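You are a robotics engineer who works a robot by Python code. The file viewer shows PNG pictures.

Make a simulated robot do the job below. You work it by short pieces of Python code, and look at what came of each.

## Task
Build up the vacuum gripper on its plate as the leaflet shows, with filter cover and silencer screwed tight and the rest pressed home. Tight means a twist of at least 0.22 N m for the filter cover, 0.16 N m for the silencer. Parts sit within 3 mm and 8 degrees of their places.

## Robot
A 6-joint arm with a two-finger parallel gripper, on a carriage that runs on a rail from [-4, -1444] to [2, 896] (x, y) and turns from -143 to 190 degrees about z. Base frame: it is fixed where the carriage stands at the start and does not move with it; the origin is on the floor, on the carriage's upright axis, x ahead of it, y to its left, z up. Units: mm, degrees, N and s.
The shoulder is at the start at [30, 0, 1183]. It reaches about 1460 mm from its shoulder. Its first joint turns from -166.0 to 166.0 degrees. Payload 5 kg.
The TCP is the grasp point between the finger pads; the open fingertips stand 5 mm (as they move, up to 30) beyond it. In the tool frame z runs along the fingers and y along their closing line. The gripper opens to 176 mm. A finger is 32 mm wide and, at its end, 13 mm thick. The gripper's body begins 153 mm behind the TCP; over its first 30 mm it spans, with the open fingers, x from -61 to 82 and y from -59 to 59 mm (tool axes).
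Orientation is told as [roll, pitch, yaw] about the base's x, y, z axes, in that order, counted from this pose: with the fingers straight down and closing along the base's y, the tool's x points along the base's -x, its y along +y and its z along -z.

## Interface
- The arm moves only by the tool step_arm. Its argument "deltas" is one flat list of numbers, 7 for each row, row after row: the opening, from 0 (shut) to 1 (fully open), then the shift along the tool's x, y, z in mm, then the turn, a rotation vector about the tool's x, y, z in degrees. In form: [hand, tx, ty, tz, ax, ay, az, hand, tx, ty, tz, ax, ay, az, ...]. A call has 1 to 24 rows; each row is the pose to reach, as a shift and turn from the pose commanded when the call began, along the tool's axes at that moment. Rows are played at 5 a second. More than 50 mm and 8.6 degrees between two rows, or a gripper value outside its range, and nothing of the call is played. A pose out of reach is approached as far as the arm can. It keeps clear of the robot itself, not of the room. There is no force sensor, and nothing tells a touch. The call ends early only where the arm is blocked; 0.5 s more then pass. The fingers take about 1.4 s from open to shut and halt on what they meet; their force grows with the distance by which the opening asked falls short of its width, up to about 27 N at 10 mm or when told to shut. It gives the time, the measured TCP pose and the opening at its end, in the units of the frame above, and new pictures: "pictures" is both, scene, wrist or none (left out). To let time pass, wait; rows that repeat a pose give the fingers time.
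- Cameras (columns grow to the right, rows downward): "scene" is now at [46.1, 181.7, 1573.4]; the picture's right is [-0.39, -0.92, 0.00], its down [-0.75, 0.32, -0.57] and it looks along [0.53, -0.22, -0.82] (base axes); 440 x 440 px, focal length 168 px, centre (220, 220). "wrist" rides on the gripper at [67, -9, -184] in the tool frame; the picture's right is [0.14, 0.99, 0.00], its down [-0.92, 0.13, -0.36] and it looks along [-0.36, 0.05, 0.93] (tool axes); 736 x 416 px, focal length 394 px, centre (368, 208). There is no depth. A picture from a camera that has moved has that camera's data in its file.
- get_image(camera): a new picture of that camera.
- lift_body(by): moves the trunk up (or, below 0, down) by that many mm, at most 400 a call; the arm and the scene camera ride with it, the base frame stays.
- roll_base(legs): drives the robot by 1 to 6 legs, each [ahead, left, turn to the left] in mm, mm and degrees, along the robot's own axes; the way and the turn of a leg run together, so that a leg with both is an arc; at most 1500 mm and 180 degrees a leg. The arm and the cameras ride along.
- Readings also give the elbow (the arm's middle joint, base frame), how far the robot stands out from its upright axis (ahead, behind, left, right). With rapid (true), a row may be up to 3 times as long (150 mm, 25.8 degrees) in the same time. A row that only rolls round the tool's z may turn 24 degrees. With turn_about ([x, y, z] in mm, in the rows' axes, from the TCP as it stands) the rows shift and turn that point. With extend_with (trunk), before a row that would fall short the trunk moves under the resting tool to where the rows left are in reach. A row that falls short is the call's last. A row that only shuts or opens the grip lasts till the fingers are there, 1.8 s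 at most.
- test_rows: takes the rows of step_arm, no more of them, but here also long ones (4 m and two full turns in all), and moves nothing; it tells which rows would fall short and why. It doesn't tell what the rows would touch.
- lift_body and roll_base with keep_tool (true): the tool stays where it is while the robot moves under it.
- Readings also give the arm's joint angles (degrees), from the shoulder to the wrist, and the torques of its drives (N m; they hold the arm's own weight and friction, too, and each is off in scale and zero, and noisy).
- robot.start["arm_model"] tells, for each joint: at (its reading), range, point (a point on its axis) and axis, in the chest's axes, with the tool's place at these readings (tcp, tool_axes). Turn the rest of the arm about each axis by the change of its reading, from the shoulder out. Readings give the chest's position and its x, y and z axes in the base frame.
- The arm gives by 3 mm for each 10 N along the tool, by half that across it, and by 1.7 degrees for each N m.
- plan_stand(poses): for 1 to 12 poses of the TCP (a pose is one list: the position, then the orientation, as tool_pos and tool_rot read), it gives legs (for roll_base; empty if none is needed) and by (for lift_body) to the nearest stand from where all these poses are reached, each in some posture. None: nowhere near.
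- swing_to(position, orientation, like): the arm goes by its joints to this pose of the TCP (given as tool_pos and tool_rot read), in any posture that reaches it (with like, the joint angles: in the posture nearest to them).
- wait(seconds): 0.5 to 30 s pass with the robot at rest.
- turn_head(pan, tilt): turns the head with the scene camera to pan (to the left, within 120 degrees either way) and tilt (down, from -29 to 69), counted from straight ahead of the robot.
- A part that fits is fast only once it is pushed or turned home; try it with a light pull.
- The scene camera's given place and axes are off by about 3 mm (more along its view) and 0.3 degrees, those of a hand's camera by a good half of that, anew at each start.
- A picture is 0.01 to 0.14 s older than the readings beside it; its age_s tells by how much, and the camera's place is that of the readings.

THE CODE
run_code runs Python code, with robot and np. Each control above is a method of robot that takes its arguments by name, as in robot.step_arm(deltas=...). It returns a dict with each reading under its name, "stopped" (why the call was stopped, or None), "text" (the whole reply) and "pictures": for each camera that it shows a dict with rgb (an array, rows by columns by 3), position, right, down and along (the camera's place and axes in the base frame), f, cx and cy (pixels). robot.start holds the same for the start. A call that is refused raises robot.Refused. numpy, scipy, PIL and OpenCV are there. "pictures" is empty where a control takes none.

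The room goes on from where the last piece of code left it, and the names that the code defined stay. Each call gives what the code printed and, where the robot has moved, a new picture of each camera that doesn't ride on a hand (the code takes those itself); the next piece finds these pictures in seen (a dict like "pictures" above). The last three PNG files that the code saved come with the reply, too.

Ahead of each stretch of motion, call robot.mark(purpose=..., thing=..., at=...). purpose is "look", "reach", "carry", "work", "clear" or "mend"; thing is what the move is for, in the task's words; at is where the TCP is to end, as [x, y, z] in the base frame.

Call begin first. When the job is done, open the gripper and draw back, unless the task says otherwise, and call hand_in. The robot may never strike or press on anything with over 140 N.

Request:
begin()

```text
The code runs in /workdir/runs/start0.
clock: 0.0
tool_pos: [669.2, -255.0, 1120.4]
tool_rot: [0.1, 0.0, 0.0]
grip_width: 176.1
joint angles: [21.7, 25.4, 0.0, 108.8, 0.0, 45.8, -21.7]
joint torques: [0.69, -73.69, -1.45, -28.13, -0.2, -0.51, -0.05]
elbow: [329.7, -119.1, 1747.0]
trunk travel left (down, up): [-150.0, 200.0]
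robot x, y, heading: [1.3, -0.8, 0.0]
stands out: [738.0, 247.0, 1127.0, 1674.0]
chest position: [-0.3, -0.5, 1183.0]
chest axes: [[1.0, 0.0, 0.0], [0.0, 1.0, 0.0], [0.0, 0.0, 1.0]]
head pan, tilt: [-23.2, 55.2]
at 0 s; pictures: scene
```

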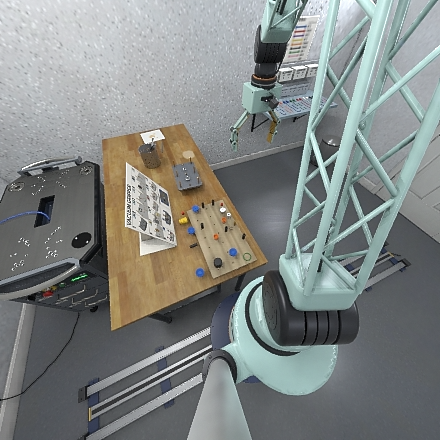

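```python
from PIL import Image
import json
print({k:v for k,v in robot.start.items() if k not in ('pictures','text')})
r=robot.get_image(camera='scene')
print(r.keys())
p=r['pictures']['scene']
print({k:v for k,v in p.items() if k!='rgb'})
Image.fromarray(p['rgb']).resize((1320,1320),Image.LANCZOS).save('scene0.png')
r=robot.get_image(camera='wrist')
w=r['pictures']['wrist']
print({k:v for k,v in w.items() if k!='rgb'})
Image.fromarray(w['rgb']).resize((1472,832),Image.LANCZOS).save('wrist0.png')
```

```text
{'stopped': None, 'clock': 0.0, 'tool_pos': [669.2, -255.0, 1120.4], 'tool_rot': [0.1, 0.0, 0.0], 'grip_width': 176.1, 'joint angles': [21.7, 25.4, 0.0, 108.8, 0.0, 45.8, -21.7], 'joint torques': [0.69, -73.69, -1.45, -28.13, -0.2, -0.51, -0.05], 'elbow': [329.7, -119.1, 1747.0], 'trunk travel left (down, up)': [-150.0, 200.0], 'robot x, y, heading': [1.3, -0.8, 0.0], 'stands out': [738.0, 247.0, 1127.0, 1674.0], 'chest position': [-0.3, -0.5, 1183.0], 'chest axes': [[1.0, 0.0, 0.0], [0.0, 1.0, 0.0], [0.0, 0.0, 1.0]], 'head pan, tilt': [-23.2, 55.2], 'arm_model': {'at': [21.75, 25.45, 0.0, 108.76, 0.0, 45.8, -21.75], 'range': [[-164.0, 164.0], [-84.0, 118.0], [0.0, 0.0], [2.0, 147.0], [-164.0, 164.0], [-115.0, 115.0], [-172.0, 172.0]], 'point': [[30.0, 0.0, -178.0], [30.0, 0.0, 0.0], [107.8, -31.0, 176.0], [327.0, -118.5, 567.2], [456.4, -170.1, 494.5], [669.4, -255.1, 271.5], [669.4, -255.1, 201.5]], 'axis': [[0.0, 0.0, -1.0], [0.3705, 0.9288, 0.0], [0.0, 0.0, 0.0], [0.3705, 0.9288, 0.0], [0.6658, -0.2656, -0.6972], [0.3705, 0.9288, -0.0001], [-0.0001, 0.0, -1.0]], 'slides': [False, False, False, False, False, False, False], 'tcp': [669.3, -255.1, -61.5], 'tool_axes': [[-1.0, -0.0001, 0.0001], [-0.0001, 1.0, 0.0], [-0.0001, 0.0, -1.0]]}}
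dict_keys(['stopped', 'text', 'taken', 'pictures'])
{'position': array([  46.1,  181.7, 1573.4]), 'right': array([-0.3934, -0.9194,  0.    ]), 'down': array([-0.7547,  0.323 , -0.5711]), 'along': array([ 0.525 , -0.2247, -0.8209]), 'f': 168.2, 'cx': 220.0, 'cy': 220.0, 'age_s': 0.035}
{'position': array([ 603. , -264.4, 1306.2]), 'right': array([-1.383e-01,  9.904e-01,  8.000e-04]), 'down': array([0.9235, 0.1287, 0.3615]), 'along': array([ 0.3579,  0.0507, -0.9324]), 'f': 394.5, 'cx': 368.0, 'cy': 208.0, 'age_s': 0.024}
at 0 s; pictures: scene0.png, wrist0.png
```

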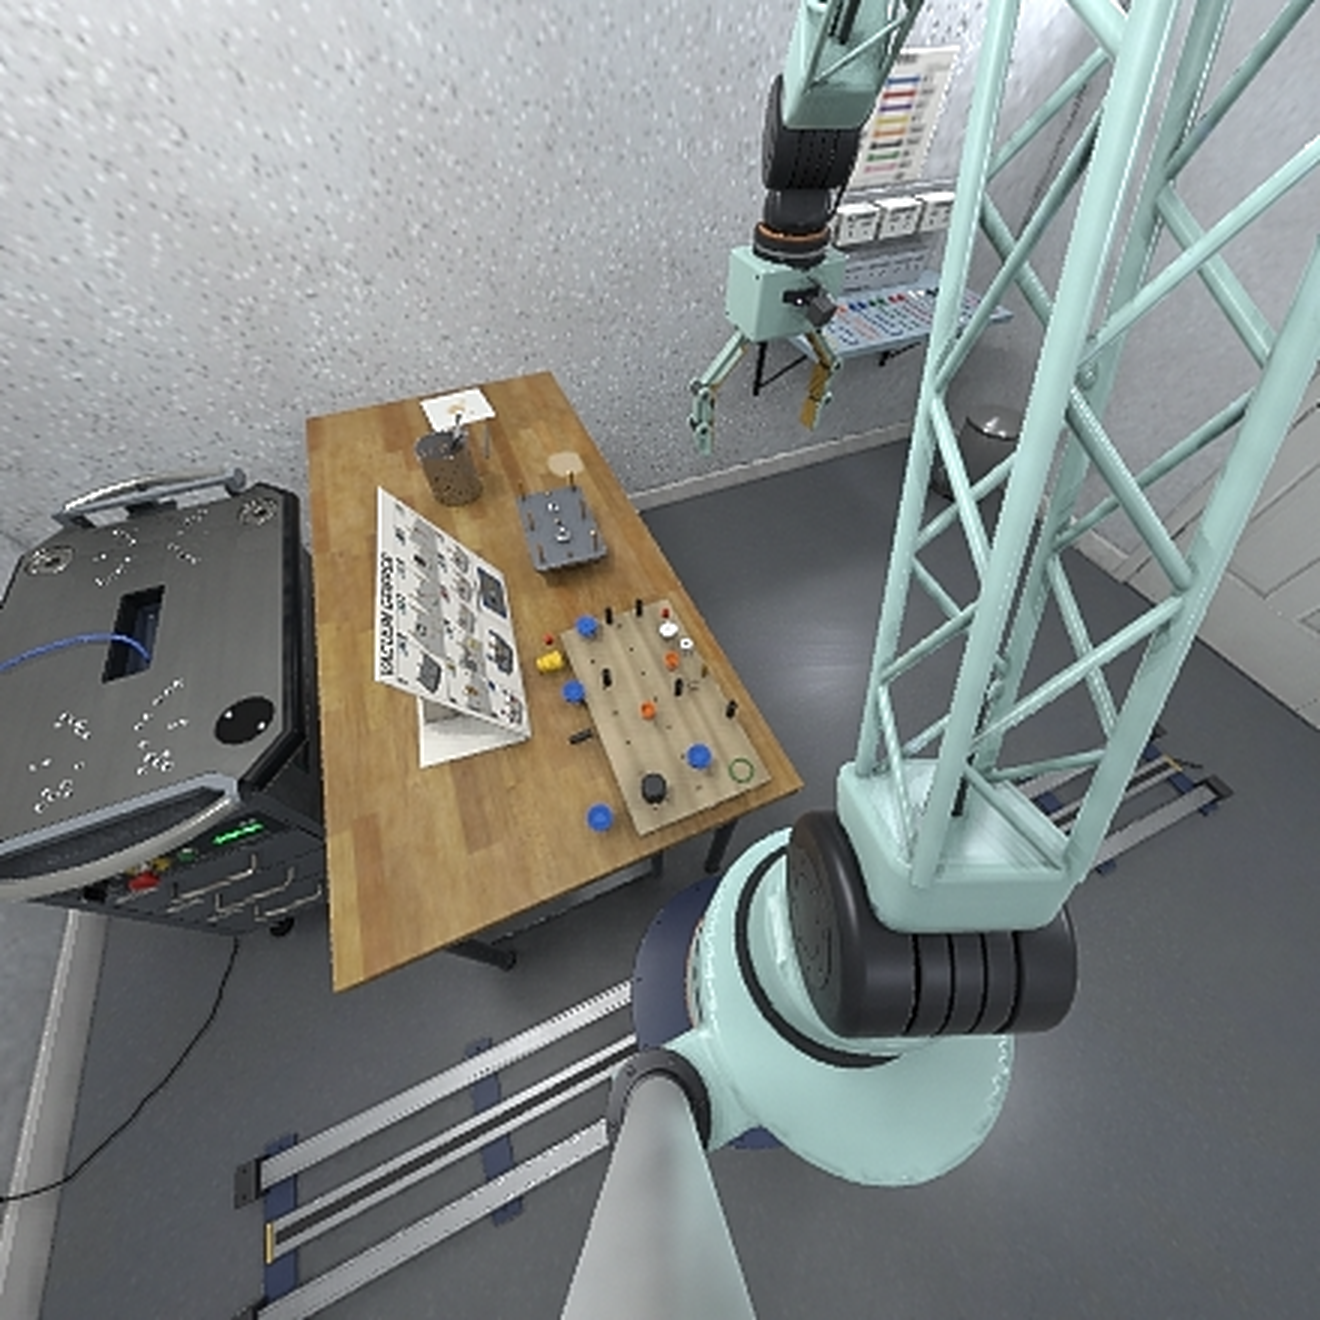

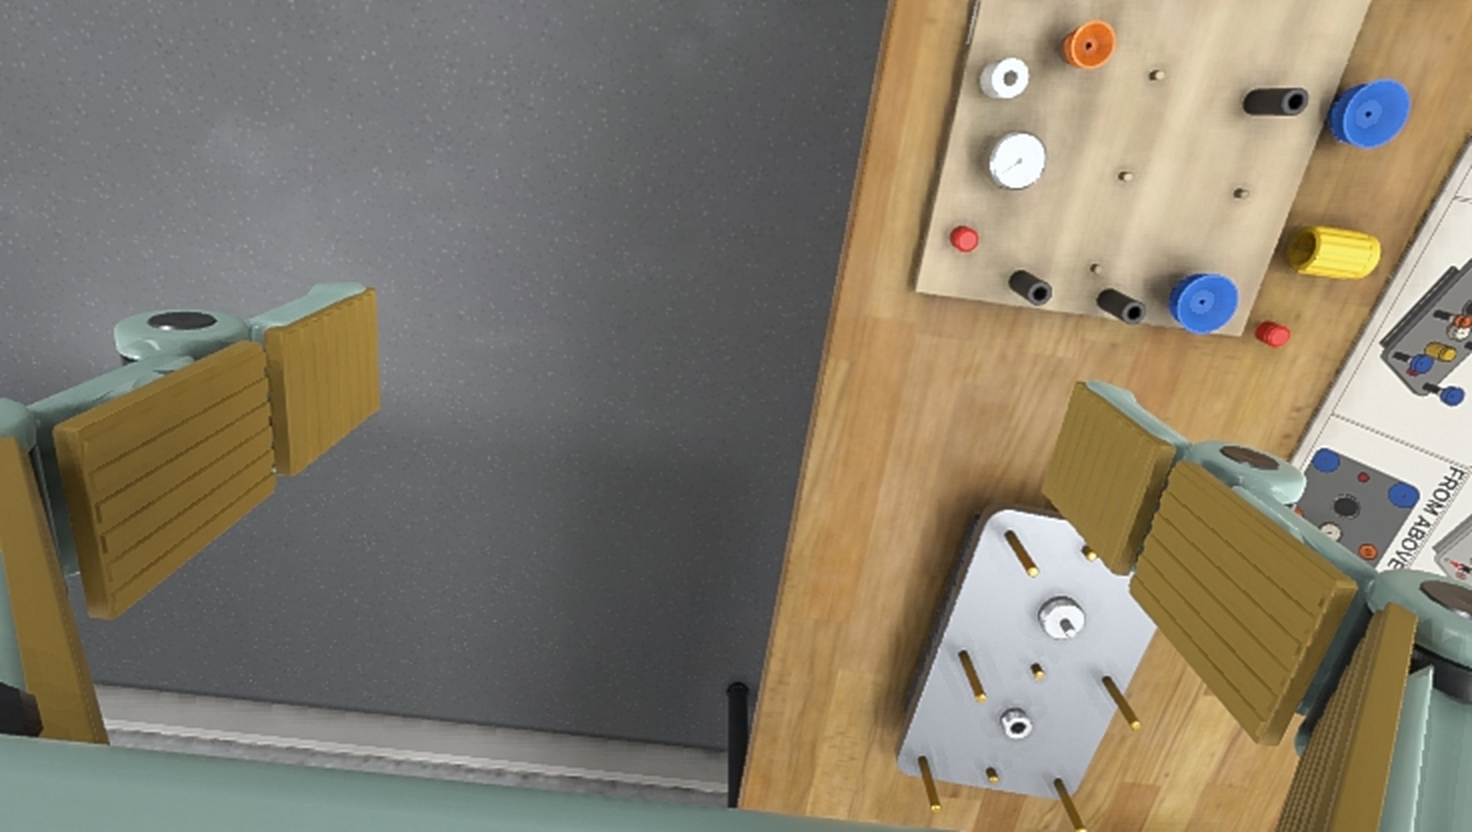

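```python
from scipy.spatial.transform import Rotation as Rot
import cv2
np.set_printoptions(precision=2,suppress=True,linewidth=160)
def ray(p,u,v):
    d=np.array(p['along'])+np.array(p['right'])*(u-p['cx'])/p['f']+np.array(p['down'])*(v-p['cy'])/p['f']
    return np.array(p['position'],float),d/np.linalg.norm(d)
def onz(p,u,v,z):
    o,d=ray(p,u,v); return o+d*(z-o[2])/d[2]
def proj(p,X):
    X=np.asarray(X,float)-np.array(p['position'])
    z=X@np.array(p['along'])
    return np.stack([p['cx']+p['f']*(X@np.array(p['right']))/z,p['cy']+p['f']*(X@np.array(p['down']))/z],-1)
def tri(obs):
    A=np.zeros((3,3));b=np.zeros(3);rs=[]
    for p,u,v in obs:
        o,d=ray(p,u,v);M=np.eye(3)-np.outer(d,d);A+=M;b+=M@o;rs.append((o,M))
    X=np.linalg.solve(A,b)
    return X,[float(np.linalg.norm(M@(X-o))) for o,M in rs]
S0=p;W0=w
pairs={'boardFR':((670,598),(918,291)),'boardFL':((560,633),(1243,336)),'blue':((587,625),(1203,302)),'blue2':((573,692),(1370,113)),'gauge':((668,629),(1017,160)),'orange':((672,660),(1089,44)),'red':((549,639),(1273,333)),'yel':((549,662),(1334,252)),'post1':((553,507),(1016,722)),'post2':((562,535),(1062,618))}
for k,(a,b) in pairs.items():
    print(k,*tri([(S0,a[0]/3,a[1]/3),(W0,b[0]/2,b[1]/2)]))
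Image.fromarray(S0['rgb'][120:300,100:280]).resize((1260,1260),Image.BICUBIC).save('a.png')
```

```text
boardFR [ 701.58 -122.63  765.9 ] [0.629206803065537, 0.6292068030653813]
boardFL [704.38 118.5  760.31] [3.32431208594904, 3.3243120859488826]
blue [680.9   65.   786.84] [3.5759427065290894, 3.575942706528851]
blue2 [551.71 136.63 772.44] [3.937172552076348, 3.937172552076202]
gauge [610.26 -81.17 784.05] [4.156183029596763, 4.156183029596572]
orange [539.02 -57.15 784.86] [3.037484897979368, 3.0374848979793514]
red [700.64 142.72 756.28] [4.198355133712099, 4.198355133712014]
yel [639.56 157.97 763.47] [5.190813097907773, 5.190813097907825]
post1 [1035.25   28.26  801.3 ] [5.805133506601151, 5.805133506601354]
post2 [932.12  36.59 802.23] [6.346735492233419, 6.346735492233382]
at 0 s; pictures: a.png
```

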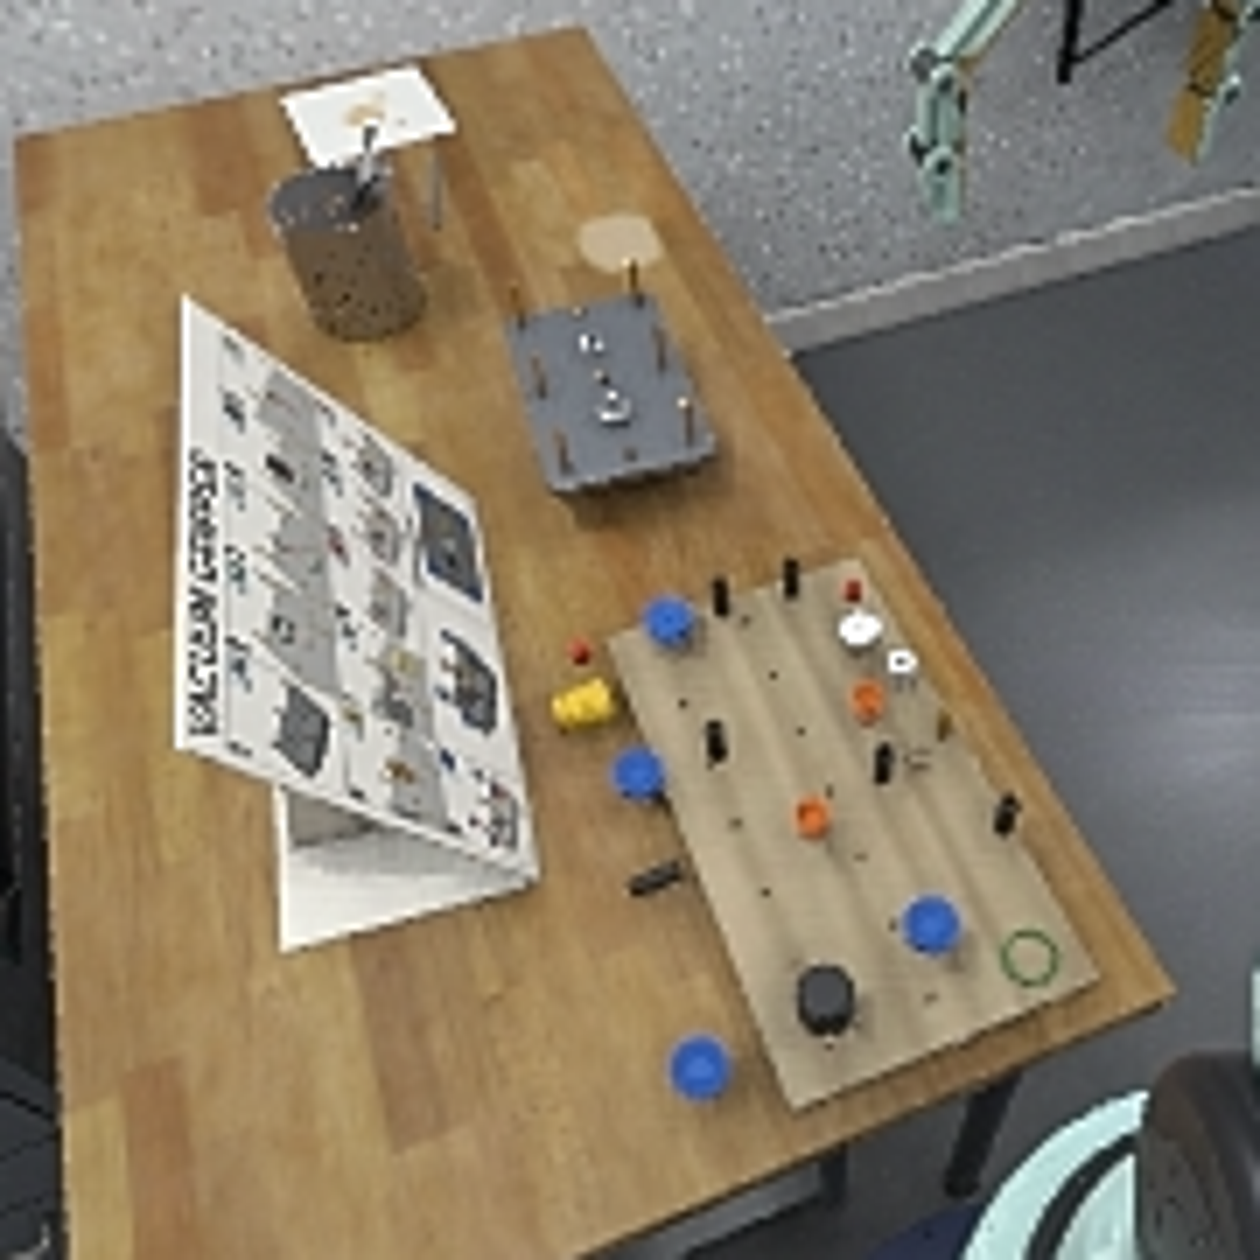

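```python
def c(u,v): return (100+u/7,120+v/7)
for k,uv in {'bl':(540,880),'br':(472,497),'back':(283,950),'tabNR':(1176,992),'tabFR':(585,28),'tabFL':(15,140),'cup':(370,300),'plate':(630,490),'boardNL':(795,1110),'boardNR':(1100,975)}.items():
    print(k,onz(S0,*c(*uv),750))
for z in (950,1000,1030,1050):
    print(z,onz(S0,*c(177,748),z),onz(S0,*c(185,295),z))
print(robot.start['text'])
```

```text
bl [508.35 235.14 750.  ]
br [932.92 189.65 750.  ]
back [527.52 425.38 750.  ]
tabNR [ 239.06 -166.44  750.  ]
tabFR [1777.84 -167.54  750.  ]
tabFL [1784.44  580.3   750.  ]
cup [1278.73  224.49  750.  ]
plate [881.79  46.2  750.  ]
boardNL [269.95 119.46 750.  ]
boardNR [ 272.04 -122.27  750.  ]
950 [574.66 407.81 950.  ] [1047.86  357.07  950.  ]
1000 [ 532.27  389.67 1000.  ] [ 967.51  343.   1000.  ]
1030 [ 506.83  378.79 1030.  ] [ 919.3   334.57 1030.  ]
1050 [ 489.88  371.54 1050.  ] [ 887.17  328.94 1050.  ]
clock: 0.0
tool_pos: [669.2, -255.0, 1120.4]
tool_rot: [0.1, 0.0, 0.0]
grip_width: 176.1
joint angles: [21.7, 25.4, 0.0, 108.8, 0.0, 45.8, -21.7]
joint torques: [0.69, -73.69, -1.45, -28.13, -0.2, -0.51, -0.05]
elbow: [329.7, -119.1, 1747.0]
trunk travel left (down, up): [-150.0, 200.0]
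robot x, y, heading: [1.3, -0.8, 0.0]
stands out: [738.0, 247.0, 1127.0, 1674.0]
chest position: [-0.3, -0.5, 1183.0]
chest axes: [[1.0, 0.0, 0.0], [0.0, 1.0, 0.0], [0.0, 0.0, 1.0]]
head pan, tilt: [-23.2, 55.2]
at 0 s; pictures: none, as the robot has not moved
```

```python
R0=np.diag([-1.,1,-1])
def RM(rpy): return Rot.from_euler('xyz',rpy,degrees=True).as_matrix()@R0
def RPY(R): return Rot.from_matrix(R@R0).as_euler('xyz',degrees=True)
def unit(v): v=np.array(v,float); return v/np.linalg.norm(v)
def RV(v): return Rot.from_rotvec(np.array(v,float),degrees=True).as_matrix()
st=robot.start
Rt=RM(st['tool_rot'])
CAMP=Rt.T@(W0['position']-np.array(st['tool_pos']))
CAMR=Rt.T@np.stack([W0['right'],W0['down'],W0['along']],1)
print(CAMP,CAMR.round(4).tolist())
am=st['arm_model']
def FK(q,chest=np.array([0,0,1183.])):
    T=np.eye(4)
    for i in range(7):
        a=np.array(am['axis'][i])
        if np.linalg.norm(a)<.5: continue
        R=RV(unit(a)*(q[i]-am['at'][i]));pt=np.array(am['point'][i])
        M=np.eye(4);M[:3,:3]=R;M[:3,3]=pt-R@pt;T=T@M
    return T[:3,:3]@np.array(am['tcp'])+T[:3,3]+chest, T[:3,:3]@np.array(am['tool_axes']).T
from scipy.optimize import least_squares
idx=[0,1,3,4,5,6]
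def IK(P,R,q0=None,chest=np.array([0,0,1183.])):
    q0=np.array(am['at'] if q0 is None else q0,float)
    def f(x):
        q=q0.copy();q[idx]=x;p_,R_=FK(q,chest)
        return np.r_[p_-P,5*Rot.from_matrix(R_@R.T).as_rotvec(degrees=True)]
    s=least_squares(f,q0[idx]);q=q0.copy();q[idx]=s.x
    ok=all(am['range'][i][0]<=q[i]<=am['range'][i][1] for i in idx) and s.cost<1
    return q,ok
for ch in ([0,0,1183],[0,0,1383],[0,-200,1183],[0,-200,1300],[0,-200,1383]):
    print(ch)
    for P in ([300,-80,765],[320,60,770],[310,180,760],[310,180,880],[1090,-30,830],[1090,100,830],[1090,100,900]):
        print('  ',P,*IK(np.array(P),RM([0,0,0]),chest=np.array(ch)))
for k,uv in {'green':(1028,957),'cover':(826,995),'blueN':(700,1068),'blueB':(931,925)}.items(): print(k,onz(S0,*c(*uv),770))
print(onz(W0,936/2,806/2,835),onz(W0,1082/2,830/2,835))
```

```text
[  66.2    -9.08 -185.82] [[0.1383, -0.9235, -0.3579], [0.9904, 0.1293, 0.0491], [0.0009, -0.3613, 0.9325]]
[0, 0, 1183]
   [300, -80, 765] [ 16.5   61.38   0.   165.1    0.01 -46.48 -16.49] False
   [320, 60, 770] [-11.69  58.69   0.   163.44   0.01 -42.13  11.7 ] False
   [310, 180, 760] [-32.73  56.53   0.   158.59   0.   -35.11  32.74] False
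   [310, 180, 880] [-32.73  36.74   0.   159.92   0.   -16.66  32.74] False
   [1090, -30, 830] [ 1.62 70.81  0.   48.52  0.   60.68 -1.62] True
   [1090, 100, 830] [-5.39 71.36  0.   47.15  0.   61.49  5.39] True
   [1090, 100, 900] [-5.39 67.73  0.   46.83  0.   65.44  5.39] True
[0, 0, 1383]
   [300, -80, 765] [ 16.5   85.18   0.   151.71   0.01 -56.88 -16.49] False
   [320, 60, 770] [-11.69  83.13   0.   150.87   0.01 -54.    11.7 ] False
   [310, 180, 760] [-32.73  80.57   0.   146.75   0.01 -47.31  32.74] True
   [310, 180, 880] [-32.73  67.45   0.   155.     0.01 -42.45  32.74] False
   [1090, -30, 830] [ 1.62 84.65  0.   40.76  0.   54.6  -1.62] True
   [1090, 100, 830] [-5.39 85.29  0.   39.09  0.   55.62  5.39] True
   [1090, 100, 900] [-5.39 79.75  0.   43.65  0.   56.61  5.39] True
[0, -200, 1183]
   [300, -80, 765] [-23.96  59.57   0.   163.35   0.01 -42.92  23.97] False
   [320, 60, 770] [-41.87  51.49   0.   152.08   0.   -23.57  41.88] False
   [310, 180, 760] [-53.61  50.43   0.   142.01   0.   -12.44  53.62] True
   [310, 180, 880] [-53.61  35.95   0.   142.93   0.02   1.13  53.6 ] True
   [1090, -30, 830] [-9.11 72.58  0.   44.18  0.   63.25  9.11] True
   [1090, 100, 830] [-15.8   77.46   0.    32.36   0.    70.18  15.8 ] True
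   [1090, 100, 900] [-15.8   74.04   0.    31.85   0.    74.12  15.8 ] True
[0, -200, 1300]
   [300, -80, 765] [-23.96  75.24   0.   156.96   0.01 -52.2   23.97] False
   [320, 60, 770] [-41.87  66.35   0.   147.36   0.   -33.7   41.88] False
   [310, 180, 760] [-53.61  63.72   0.   137.76   0.   -21.48  53.62] True
   [310, 180, 880] [-53.61  50.07   0.   142.08   0.   -12.15  53.62] True
   [1090, -30, 830] [-9.11 80.08  0.   41.05  0.   58.88  9.11] True
   [1090, 100, 830] [-15.8   85.56   0.    27.47   0.    66.98  15.8 ] True
   [1090, 100, 900] [-15.8   80.32   0.    31.36   0.    68.33  15.8 ] True
[0, -200, 1383]
   [300, -80, 765] [-23.96  83.67   0.   150.51   0.01 -54.17  23.97] False
   [320, 60, 770] [-41.87  75.34   0.   142.11   0.   -37.45  41.88] True
   [310, 180, 760] [-53.61  72.31   0.   133.02   0.   -25.32  53.62] True
   [310, 180, 880] [-53.61  59.66   0.   139.44   0.   -19.09  53.62] True
   [1090, -30, 830] [-9.11 86.77  0.   35.31  0.   57.92  9.11] True
   [1090, 100, 830] [-15.8   96.28   0.    11.94   0.    71.79  15.8 ] True
   [1090, 100, 900] [-15.8   86.71   0.    26.31   0.    66.99  15.8 ] True
green [298.83 -74.05 770.  ]
cover [329.95  70.99 770.  ]
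blueN [316.12 170.11 770.  ]
blueB [348.76 -20.47 770.  ]
[1090.34  -35.92  835.  ] [1099.25   86.32  835.  ]
at 0 s; pictures: none, as the robot has not moved
```

```python
from scipy.spatial.transform import Slerp
CMD={'P':np.array([669.3,-255.1,1121.5]),'R':RM([0,0,0]),'g':1.0}
LAST={}
def ang(Ra,Rb): return np.linalg.norm(Rot.from_matrix(Ra.T@Rb).as_rotvec(degrees=True))
def mix(a,b,t):
    Rr=a[1]@RV(Rot.from_matrix(a[1].T@b[1]).as_rotvec(degrees=True)*t)
    return (a[0]+(b[0]-a[0])*t,Rr,a[2]+(b[2]-a[2])*t)
def plan(wps,v=42.,w=7.8,start=None):
    # wps: (P,R,opening mm or None,[v]) ; gives absolute rows
    cur=start or (CMD['P'],CMD['R'],CMD['g']);rows=[]
    for wp in wps:
        P=cur[0] if wp[0] is None else np.array(wp[0],float);R=cur[1] if wp[1] is None else wp[1]
        g=cur[2] if len(wp)<3 or wp[2] is None else wp[2]/176.
        vv=wp[3] if len(wp)>3 else v
        n=max(1,int(np.ceil(max(np.linalg.norm(P-cur[0])/vv,ang(cur[1],R)/w)-1e-6)))
        nx=(P,R,g)
        rows+=[mix(cur,nx,(i+1)/n) for i in range(n)];cur=nx
    return rows
def rel(rows):
    d=[]
    for P,R,g in rows:
        d+=[float(np.clip(g,0,1))]+list(map(float,CMD['R'].T@(P-CMD['P'])))+list(map(float,Rot.from_matrix(CMD['R'].T@R).as_rotvec(degrees=True)))
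    return d
def rep(r):
    global LAST;LAST=r
    print('t',r['clock'],'pos',r['tool_pos'],'rot',r['tool_rot'],'grip',r['grip_width'],'err',np.array(r['tool_pos'])-CMD['P'],'q',r['joint angles'],'tq',r['joint torques'],'STOP:' if r['stopped'] else '',r['stopped'] or '')
def play(rows,pic='wrist',quiet=False,**kw):
    global LAST
    for i in range(0,len(rows),24):
        ch=rows[i:i+24];last=i+24>=len(rows)
        a=dict(deltas=rel(ch),**kw)
        if last and pic: a['pictures']=pic
        r=robot.step_arm(**a)
        CMD.update(P=ch[-1][0].copy(),R=ch[-1][1].copy(),g=ch[-1][2])
        if r['stopped']:
            rep(r);print(r['text'])
            CMD.update(P=np.array(r['tool_pos']),R=RM(r['tool_rot']));return r
    LAST=r
    if not quiet: rep(r)
    return r
def go(wps,pic='wrist',v=42.,w=7.8,**kw): return play(plan(wps,v,w),pic,**kw)
def test(rows):
    k=max(1,int(np.ceil(len(rows)/24)));rr=rows[::-1][::k][::-1]
    print(robot.test_rows(deltas=rel(rr))['text'])
def save(p,name,s=2,box=None):
    a=p['rgb']
    if box: a=a[box[1]:box[3],box[0]:box[2]]
    Image.fromarray(a).resize((int(a.shape[1]*s),int(a.shape[0]*s)),Image.LANCZOS).save(name)
def toolfromcam(C,right,down):
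    right=unit(right);down=unit(down-right*(down@right));Rc=np.stack([right,down,np.cross(right,down)],1)
    R=Rc@CAMR.T;R=Rot.from_matrix(R).as_matrix();return C-R@CAMP,R
Lx=unit([425,-45.5,0]);Lu=unit([14,150,262]);Ln=np.cross(Lx,Lu);Lc=np.array([727,287,881.])
P1,R1=toolfromcam(Lc+Lx*100+Ln*310,-Lx,Lu);P2,R2=toolfromcam(Lc-Lx*100+Ln*310,-Lx,Lu)
print(P1,RPY(R1),P2,IK(P1,R1),IK(P2,R2))
rows=plan([(P1,R1)]);print(len(rows));test(rows)
```

```text
[815.78 176.92 932.94] [  6.43 -38.48  73.71] [616.91 198.21 932.94] (array([   2.33,   47.41,    0.  ,  105.29,   62.91,   44.77, -131.45]), np.True_) (array([   0.99,   40.08,    0.  ,  131.63,   84.74,   38.94, -158.76]), np.True_)
12
every row is in reach
at 0 s; pictures: scene
```

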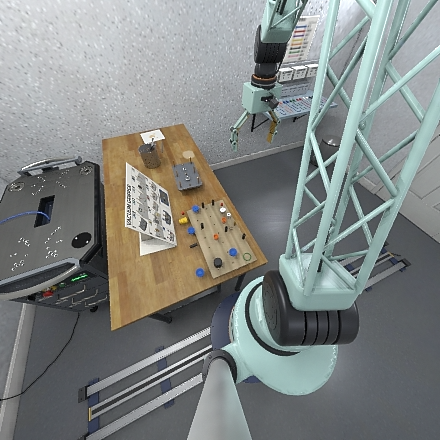

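```python
robot.mark(purpose='look',thing='leaflet',at=P1.tolist())
r=play(rows);L1=r['pictures']['wrist']
Image.fromarray(L1['rgb'][::-1,::-1]).resize((1840,1040),Image.LANCZOS).save('L1.png')
```

```text
t 2.9 pos [818.0, 175.3, 934.9] rot [7.0, -37.7, 73.7] grip 176.1 err [ 2.22 -1.62  1.96] q [2.2, 47.5, 0.0, 104.4, 61.1, 45.0, -129.5] tq [-0.51, -95.93, -1.39, -24.0, 0.21, 0.77, 0.2]
at 3 s; pictures: scene, L1.png
```

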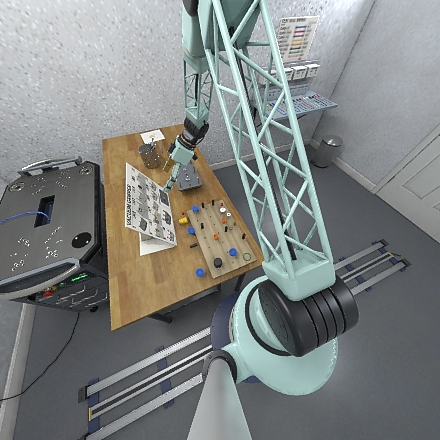

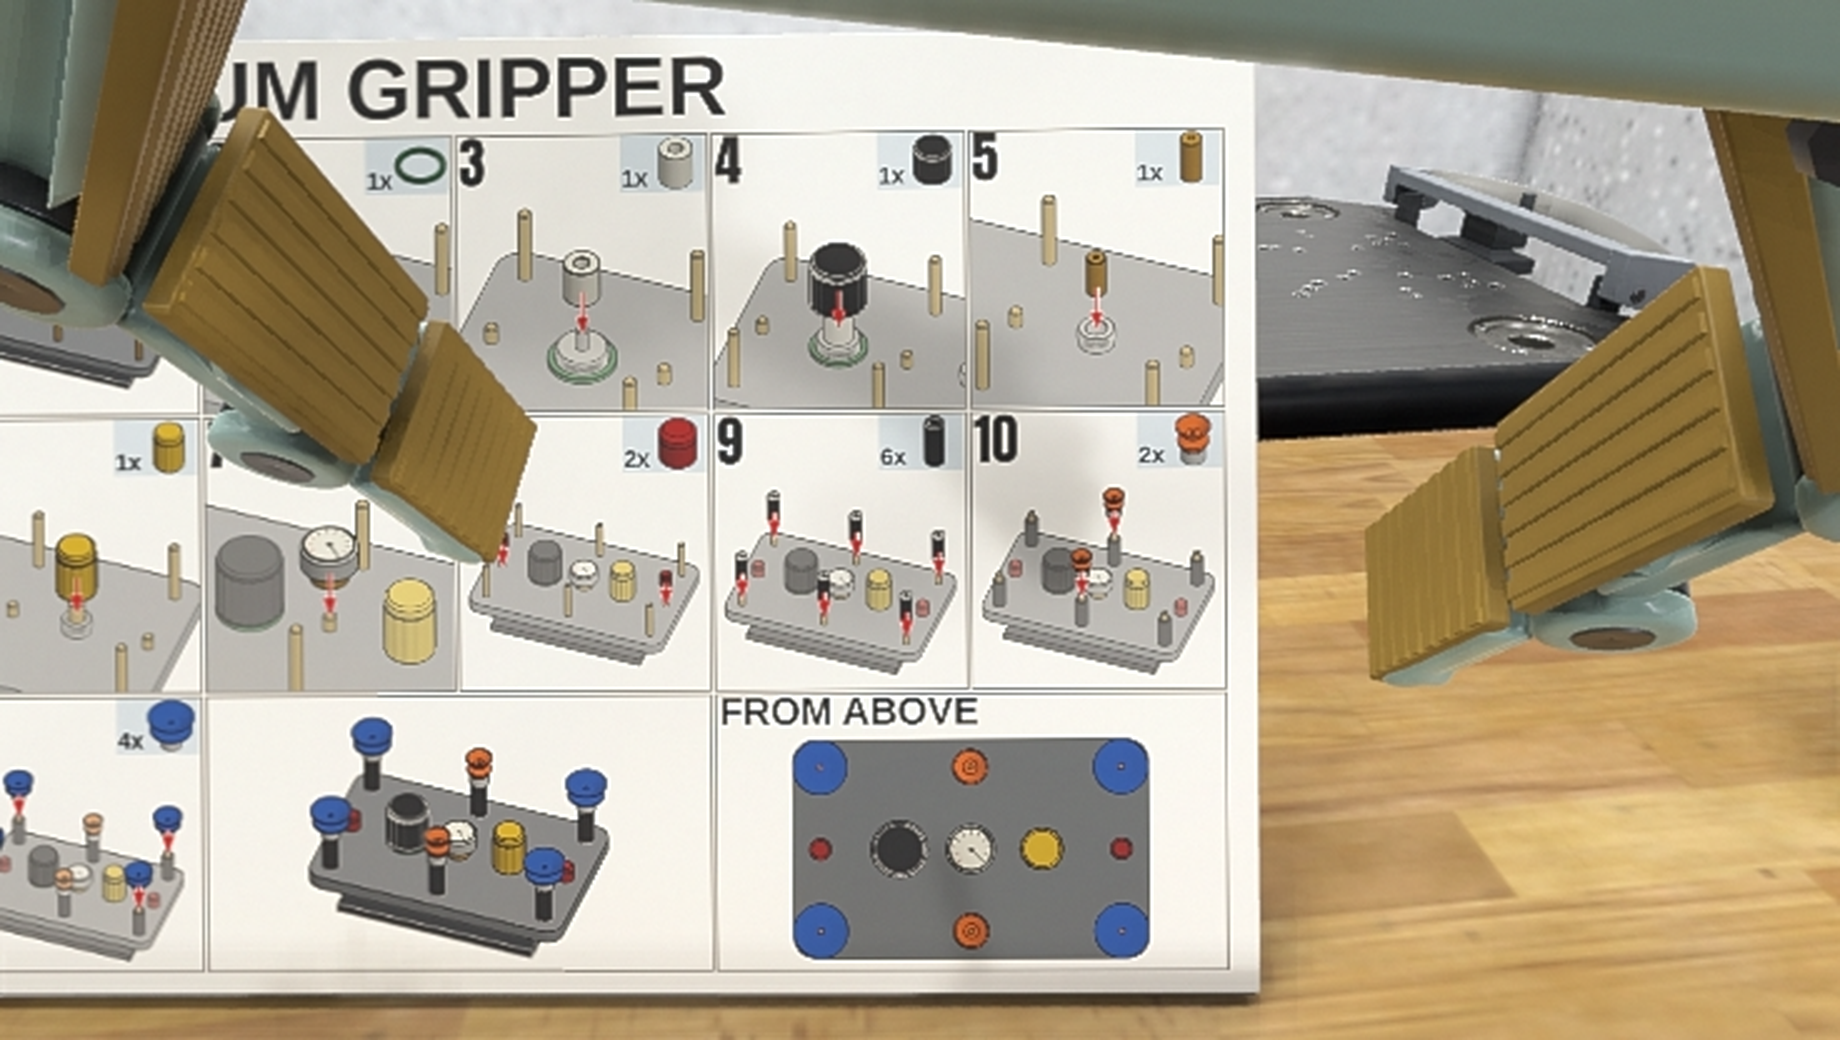

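```python
robot.mark(purpose='look',thing='leaflet',at=P2.tolist())
P2b=P2+Lx*20
r=go([(P2b,R2)]);L2=r['pictures']['wrist']
Image.fromarray(L2['rgb'][::-1,::-1]).resize((1840,1040),Image.LANCZOS).save('L2.png')
Image.fromarray(L1['rgb'][::-1,::-1][50:280,180:500]).resize((1600,1150),Image.LANCZOS).save('L1z.png')
```

```text
t 4.4 pos [638.4, 196.7, 933.7] rot [6.1, -38.6, 73.3] grip 176.1 err [1.6  0.62 0.76] q [1.1, 40.5, 0.0, 129.5, 83.3, 39.0, -156.4] tq [1.21, -82.14, -1.32, -16.23, 1.14, 1.22, -0.53]
at 4 s; pictures: scene, L2.png, L1z.png
```

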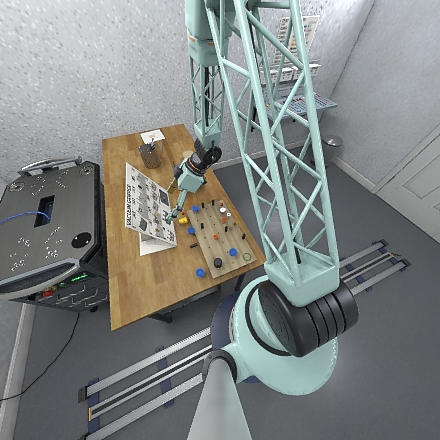

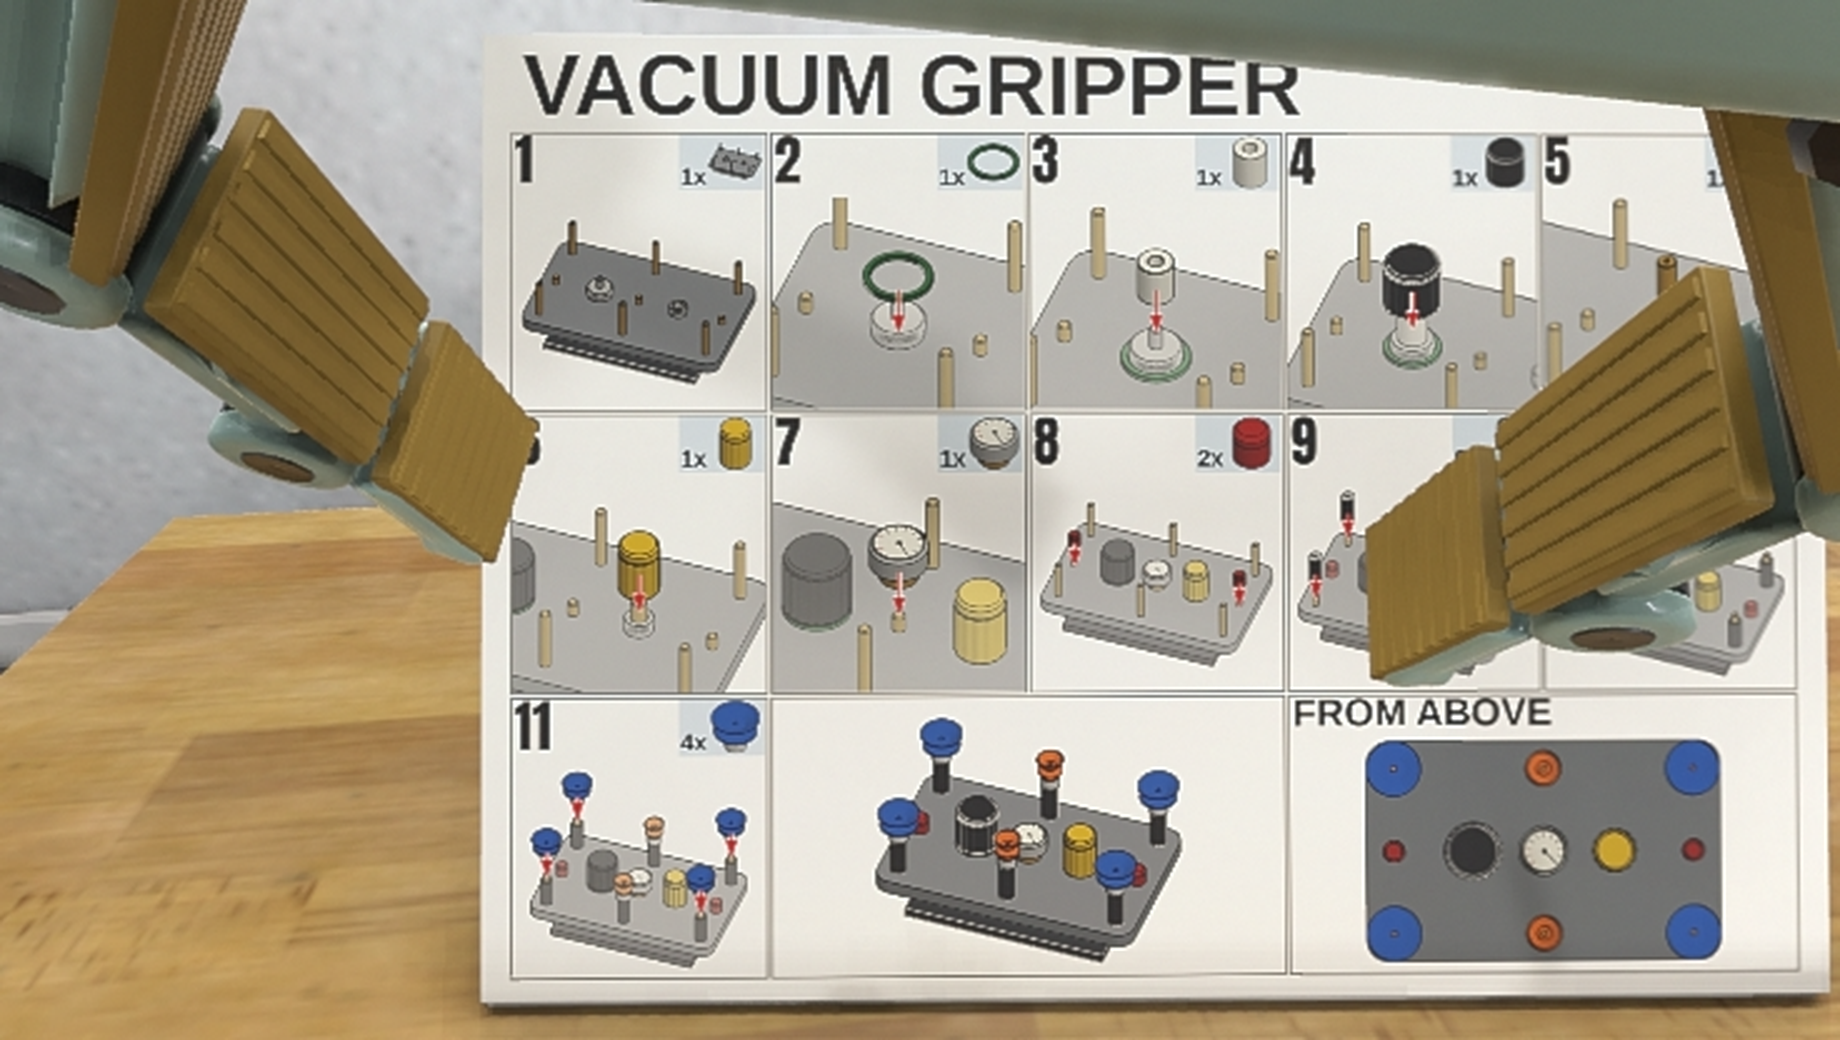

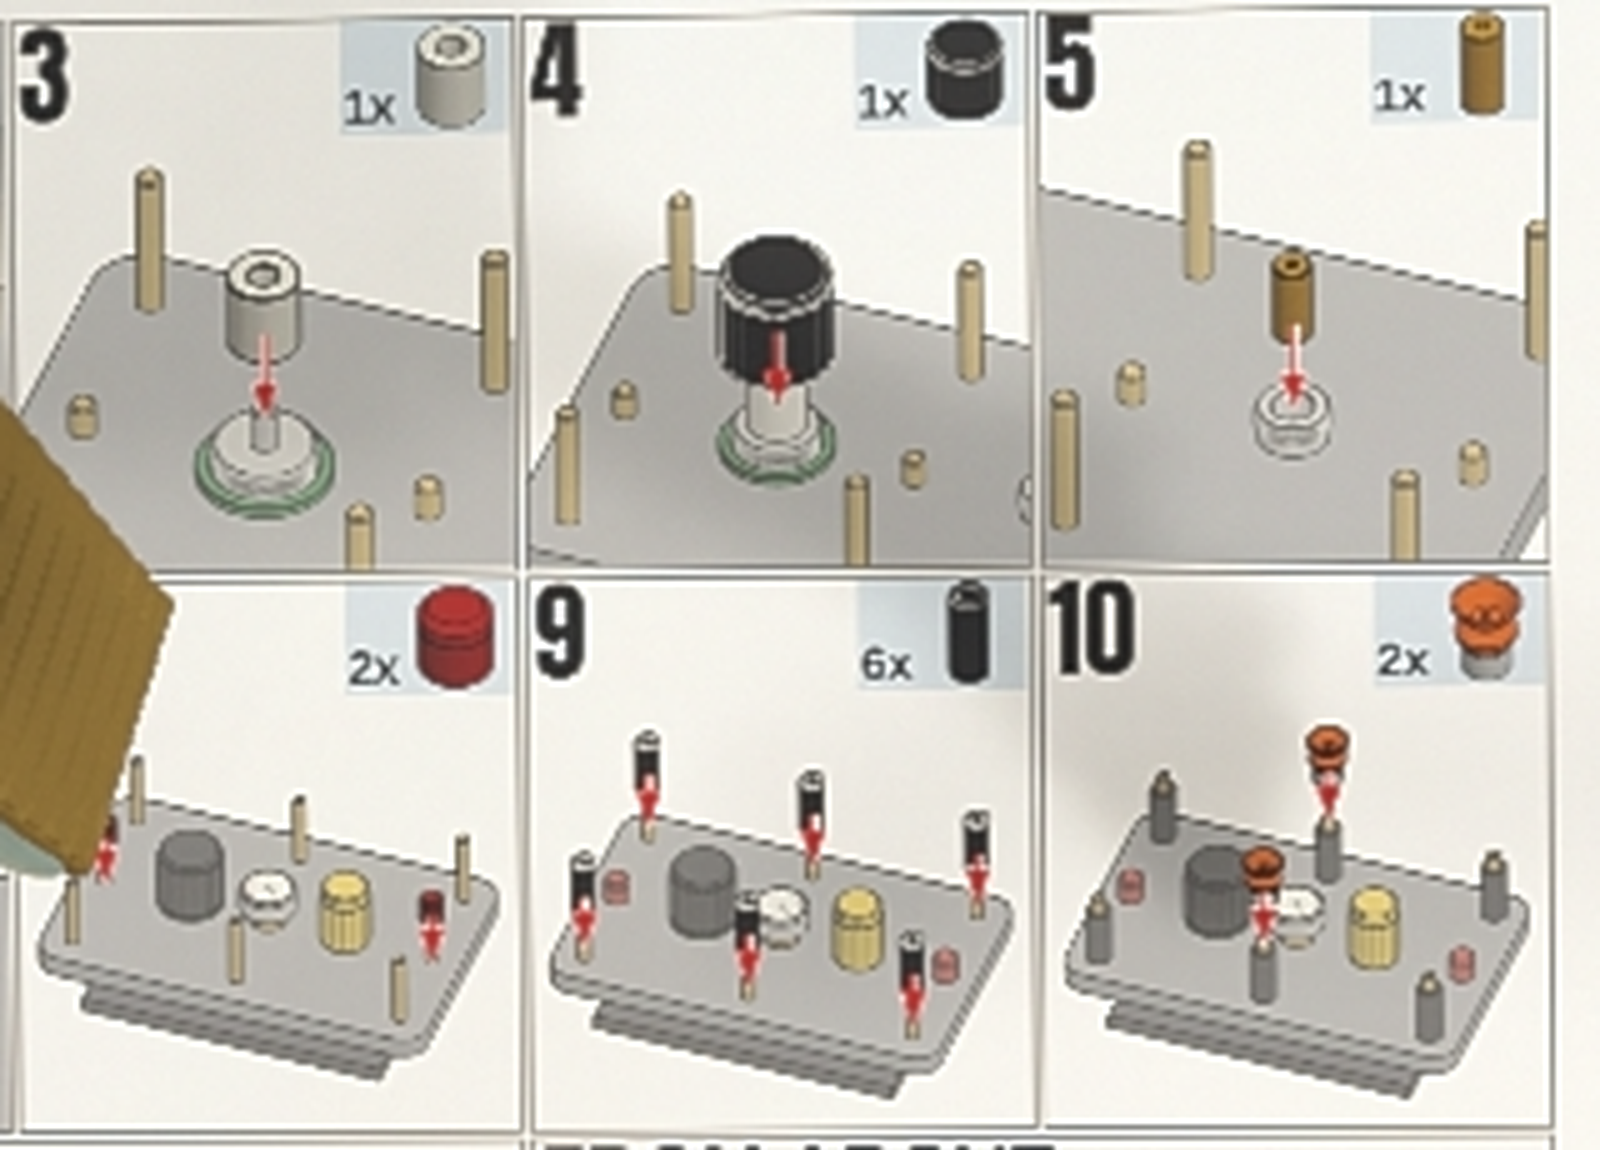

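```python
def tcam(p_u,p_v):
    d=CAMR@np.array([(p_u-368)/394.5,(p_v-208)/394.5,1]);return CAMP,d
def tool_on(u,v,ax,val):
    o,d=tcam(u,v);return o+d*(val-o[ax])/d[ax]
for uv in [(375,289),(381,410),(290,476),(280,332)]: print(tool_on(uv[0]/2,uv[1]/2,1,-88))
for uv in [(1077,383),(1043,495),(1116,574),(1164,450)]: print(tool_on(uv[0]/2,uv[1]/2,1,88))
ch=np.array([0,-430,1183.])
for P in ([299,-74,785],[299,-74,900],[330,71,800],[932,37,820],[932,37,900],[1035,28,830],[1035,28,890]):
    print(P,*IK(np.array(P),RM([0,0,-6]),chest=ch))
robot.mark(purpose='reach',thing='O-ring',at=[299,-74,930])
r=robot.roll_base(legs=[[0,-430,0]]);print(r['text'])
S1=r['pictures']['scene']
W1=robot.get_image(camera='wrist')['pictures']['wrist'];save(W1,'w.png')
```

```text
[ 15.58 -88.    -1.88]
[-15.82 -88.    -0.22]
[-13.57 -88.   -43.31]
[ 16.31 -88.   -43.22]
[12.8  88.    9.28]
[-19.85  88.     8.75]
[-17.55  88.   -34.46]
[ 13.28  88.   -35.35]
[299, -74, 785] [-52.92  47.79   0.   145.61   0.   -13.39  58.93] True
[299, -74, 900] [-52.92  33.11   0.   145.84   0.03   1.06  58.9 ] True
[330, 71, 800] [-59.08  46.41   0.   129.02   0.01   4.58  65.08] True
[932, 37, 820] [-27.37  66.47   0.    60.67   0.    52.87  33.37] True
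[932, 37, 900] [-27.37  62.04   0.    60.47   0.    57.49  33.37] True
[1035, 28, 830] [-24.5   78.1    0.    30.83   0.    71.07  30.5 ] True
[1035, 28, 890] [-24.5   75.11   0.    30.53   0.    74.37  30.5 ] True
clock: 7.2
tool_pos: [636.4, -227.0, 933.4]
tool_rot: [6.3, -38.5, 73.9]
grip_width: 176.1
joint angles: [1.1, 40.6, 0.0, 129.1, 82.1, 39.2, -155.7]
joint torques: [0.74, -80.16, -1.69, -17.73, 0.04, 1.2, 0.02]
elbow: [484.0, -431.5, 1647.5]
trunk travel left (down, up): [-150.0, 200.0]
robot x, y, heading: [1.1, -426.9, -0.1]
stands out: [750.0, 247.0, 1551.0, 1250.0]
chest position: [-1.8, -422.2, 1183.2]
chest axes: [[1.0, 0.0001, 0.0], [-0.0001, 1.0, 0.0], [0.0, 0.0, 1.0]]
head pan, tilt: [-23.2, 55.2]
at 7 s; pictures: scene, w.png
```

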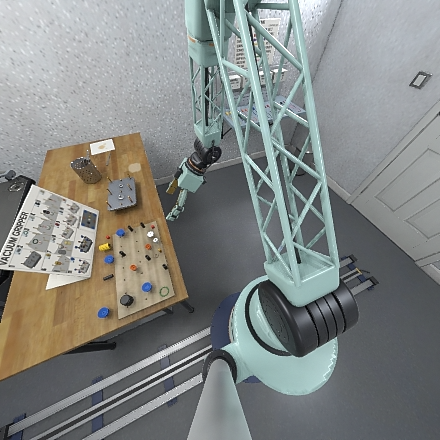

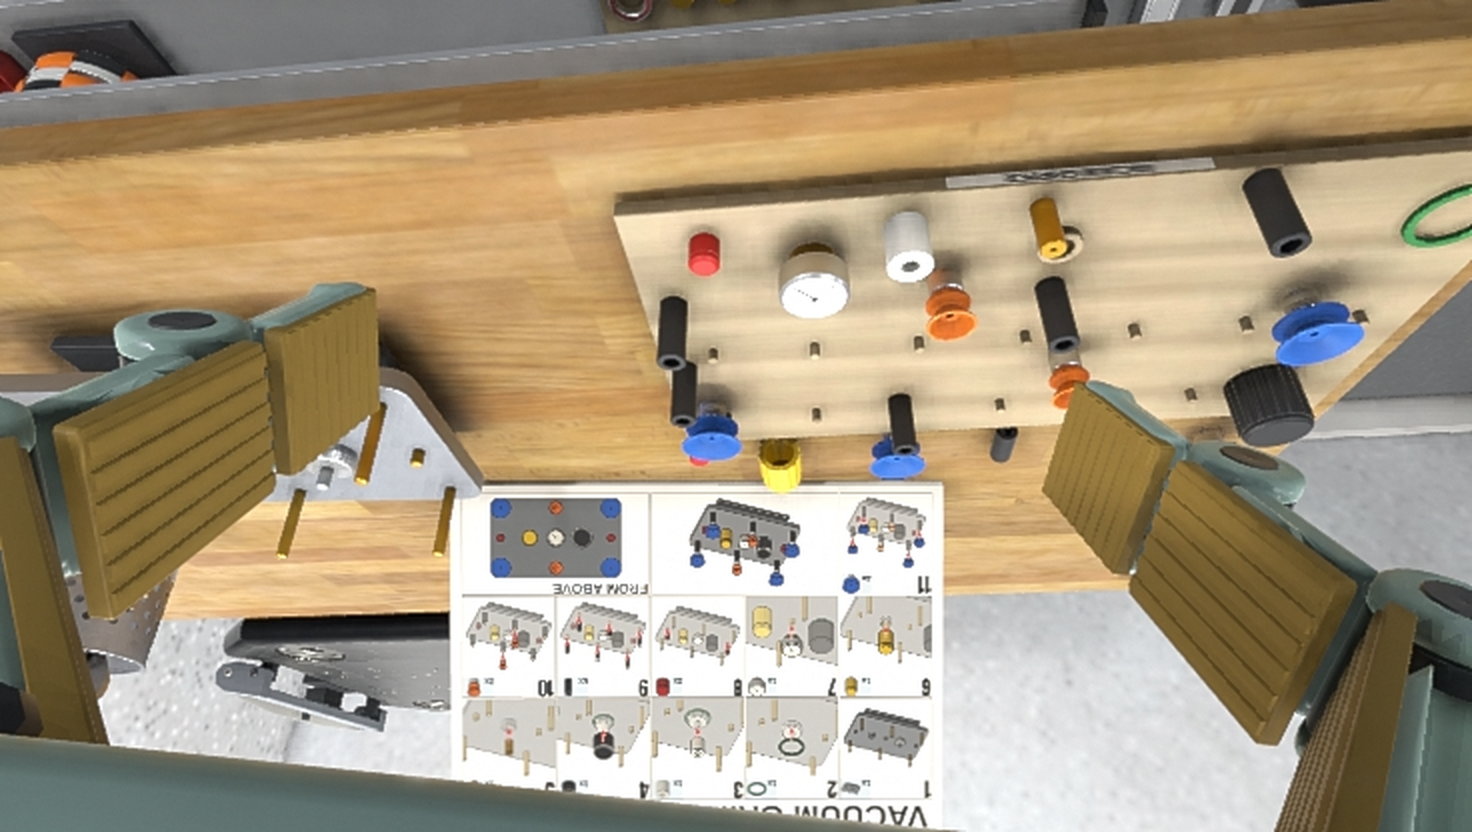

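```python
CMD['P']=CMD['P']+np.array([-2,-423.5,0]);
print(tri([(S0,*c(1028,957)),(S1,164.5,291.5),(W1,735,107)]))
Rd=RM([0,0,-5])
rows=plan([([302,-72,870],Rd,60)]);test(rows)
r=play(rows);W2=r['pictures']['wrist'];save(W2,'w.png')
W2b=robot.get_image(camera='wrist');print(W2b['text'])
```

```text
(array([299.89, -78.26, 761.61]), [2.2077538700531334, 0.4835145660339013, 2.6532731579433375])
would fall short: row 6, 7, 8, 9, 10, 11, 12 (row 6: joint 3 at its end (1 is at the shoulder); short by 33.0 mm and 7.0 degrees; another posture of the arm reaches the last pose; with extend_with the robot looks for a place from which the rows are in reach)
t 8.8 pos [500.6, -162.9, 907.0] rot [10.8, -21.2, 39.1] grip 118.0 err [198.6 -90.9  37. ] q [-18.4, 35.7, 0.0, 146.7, 135.3, 25.3, -158.5] tq [0.71, -69.77, -1.15, -13.74, 0.21, 0.66, -0.22]  
taken
at 9 s; pictures: scene, w.png
```

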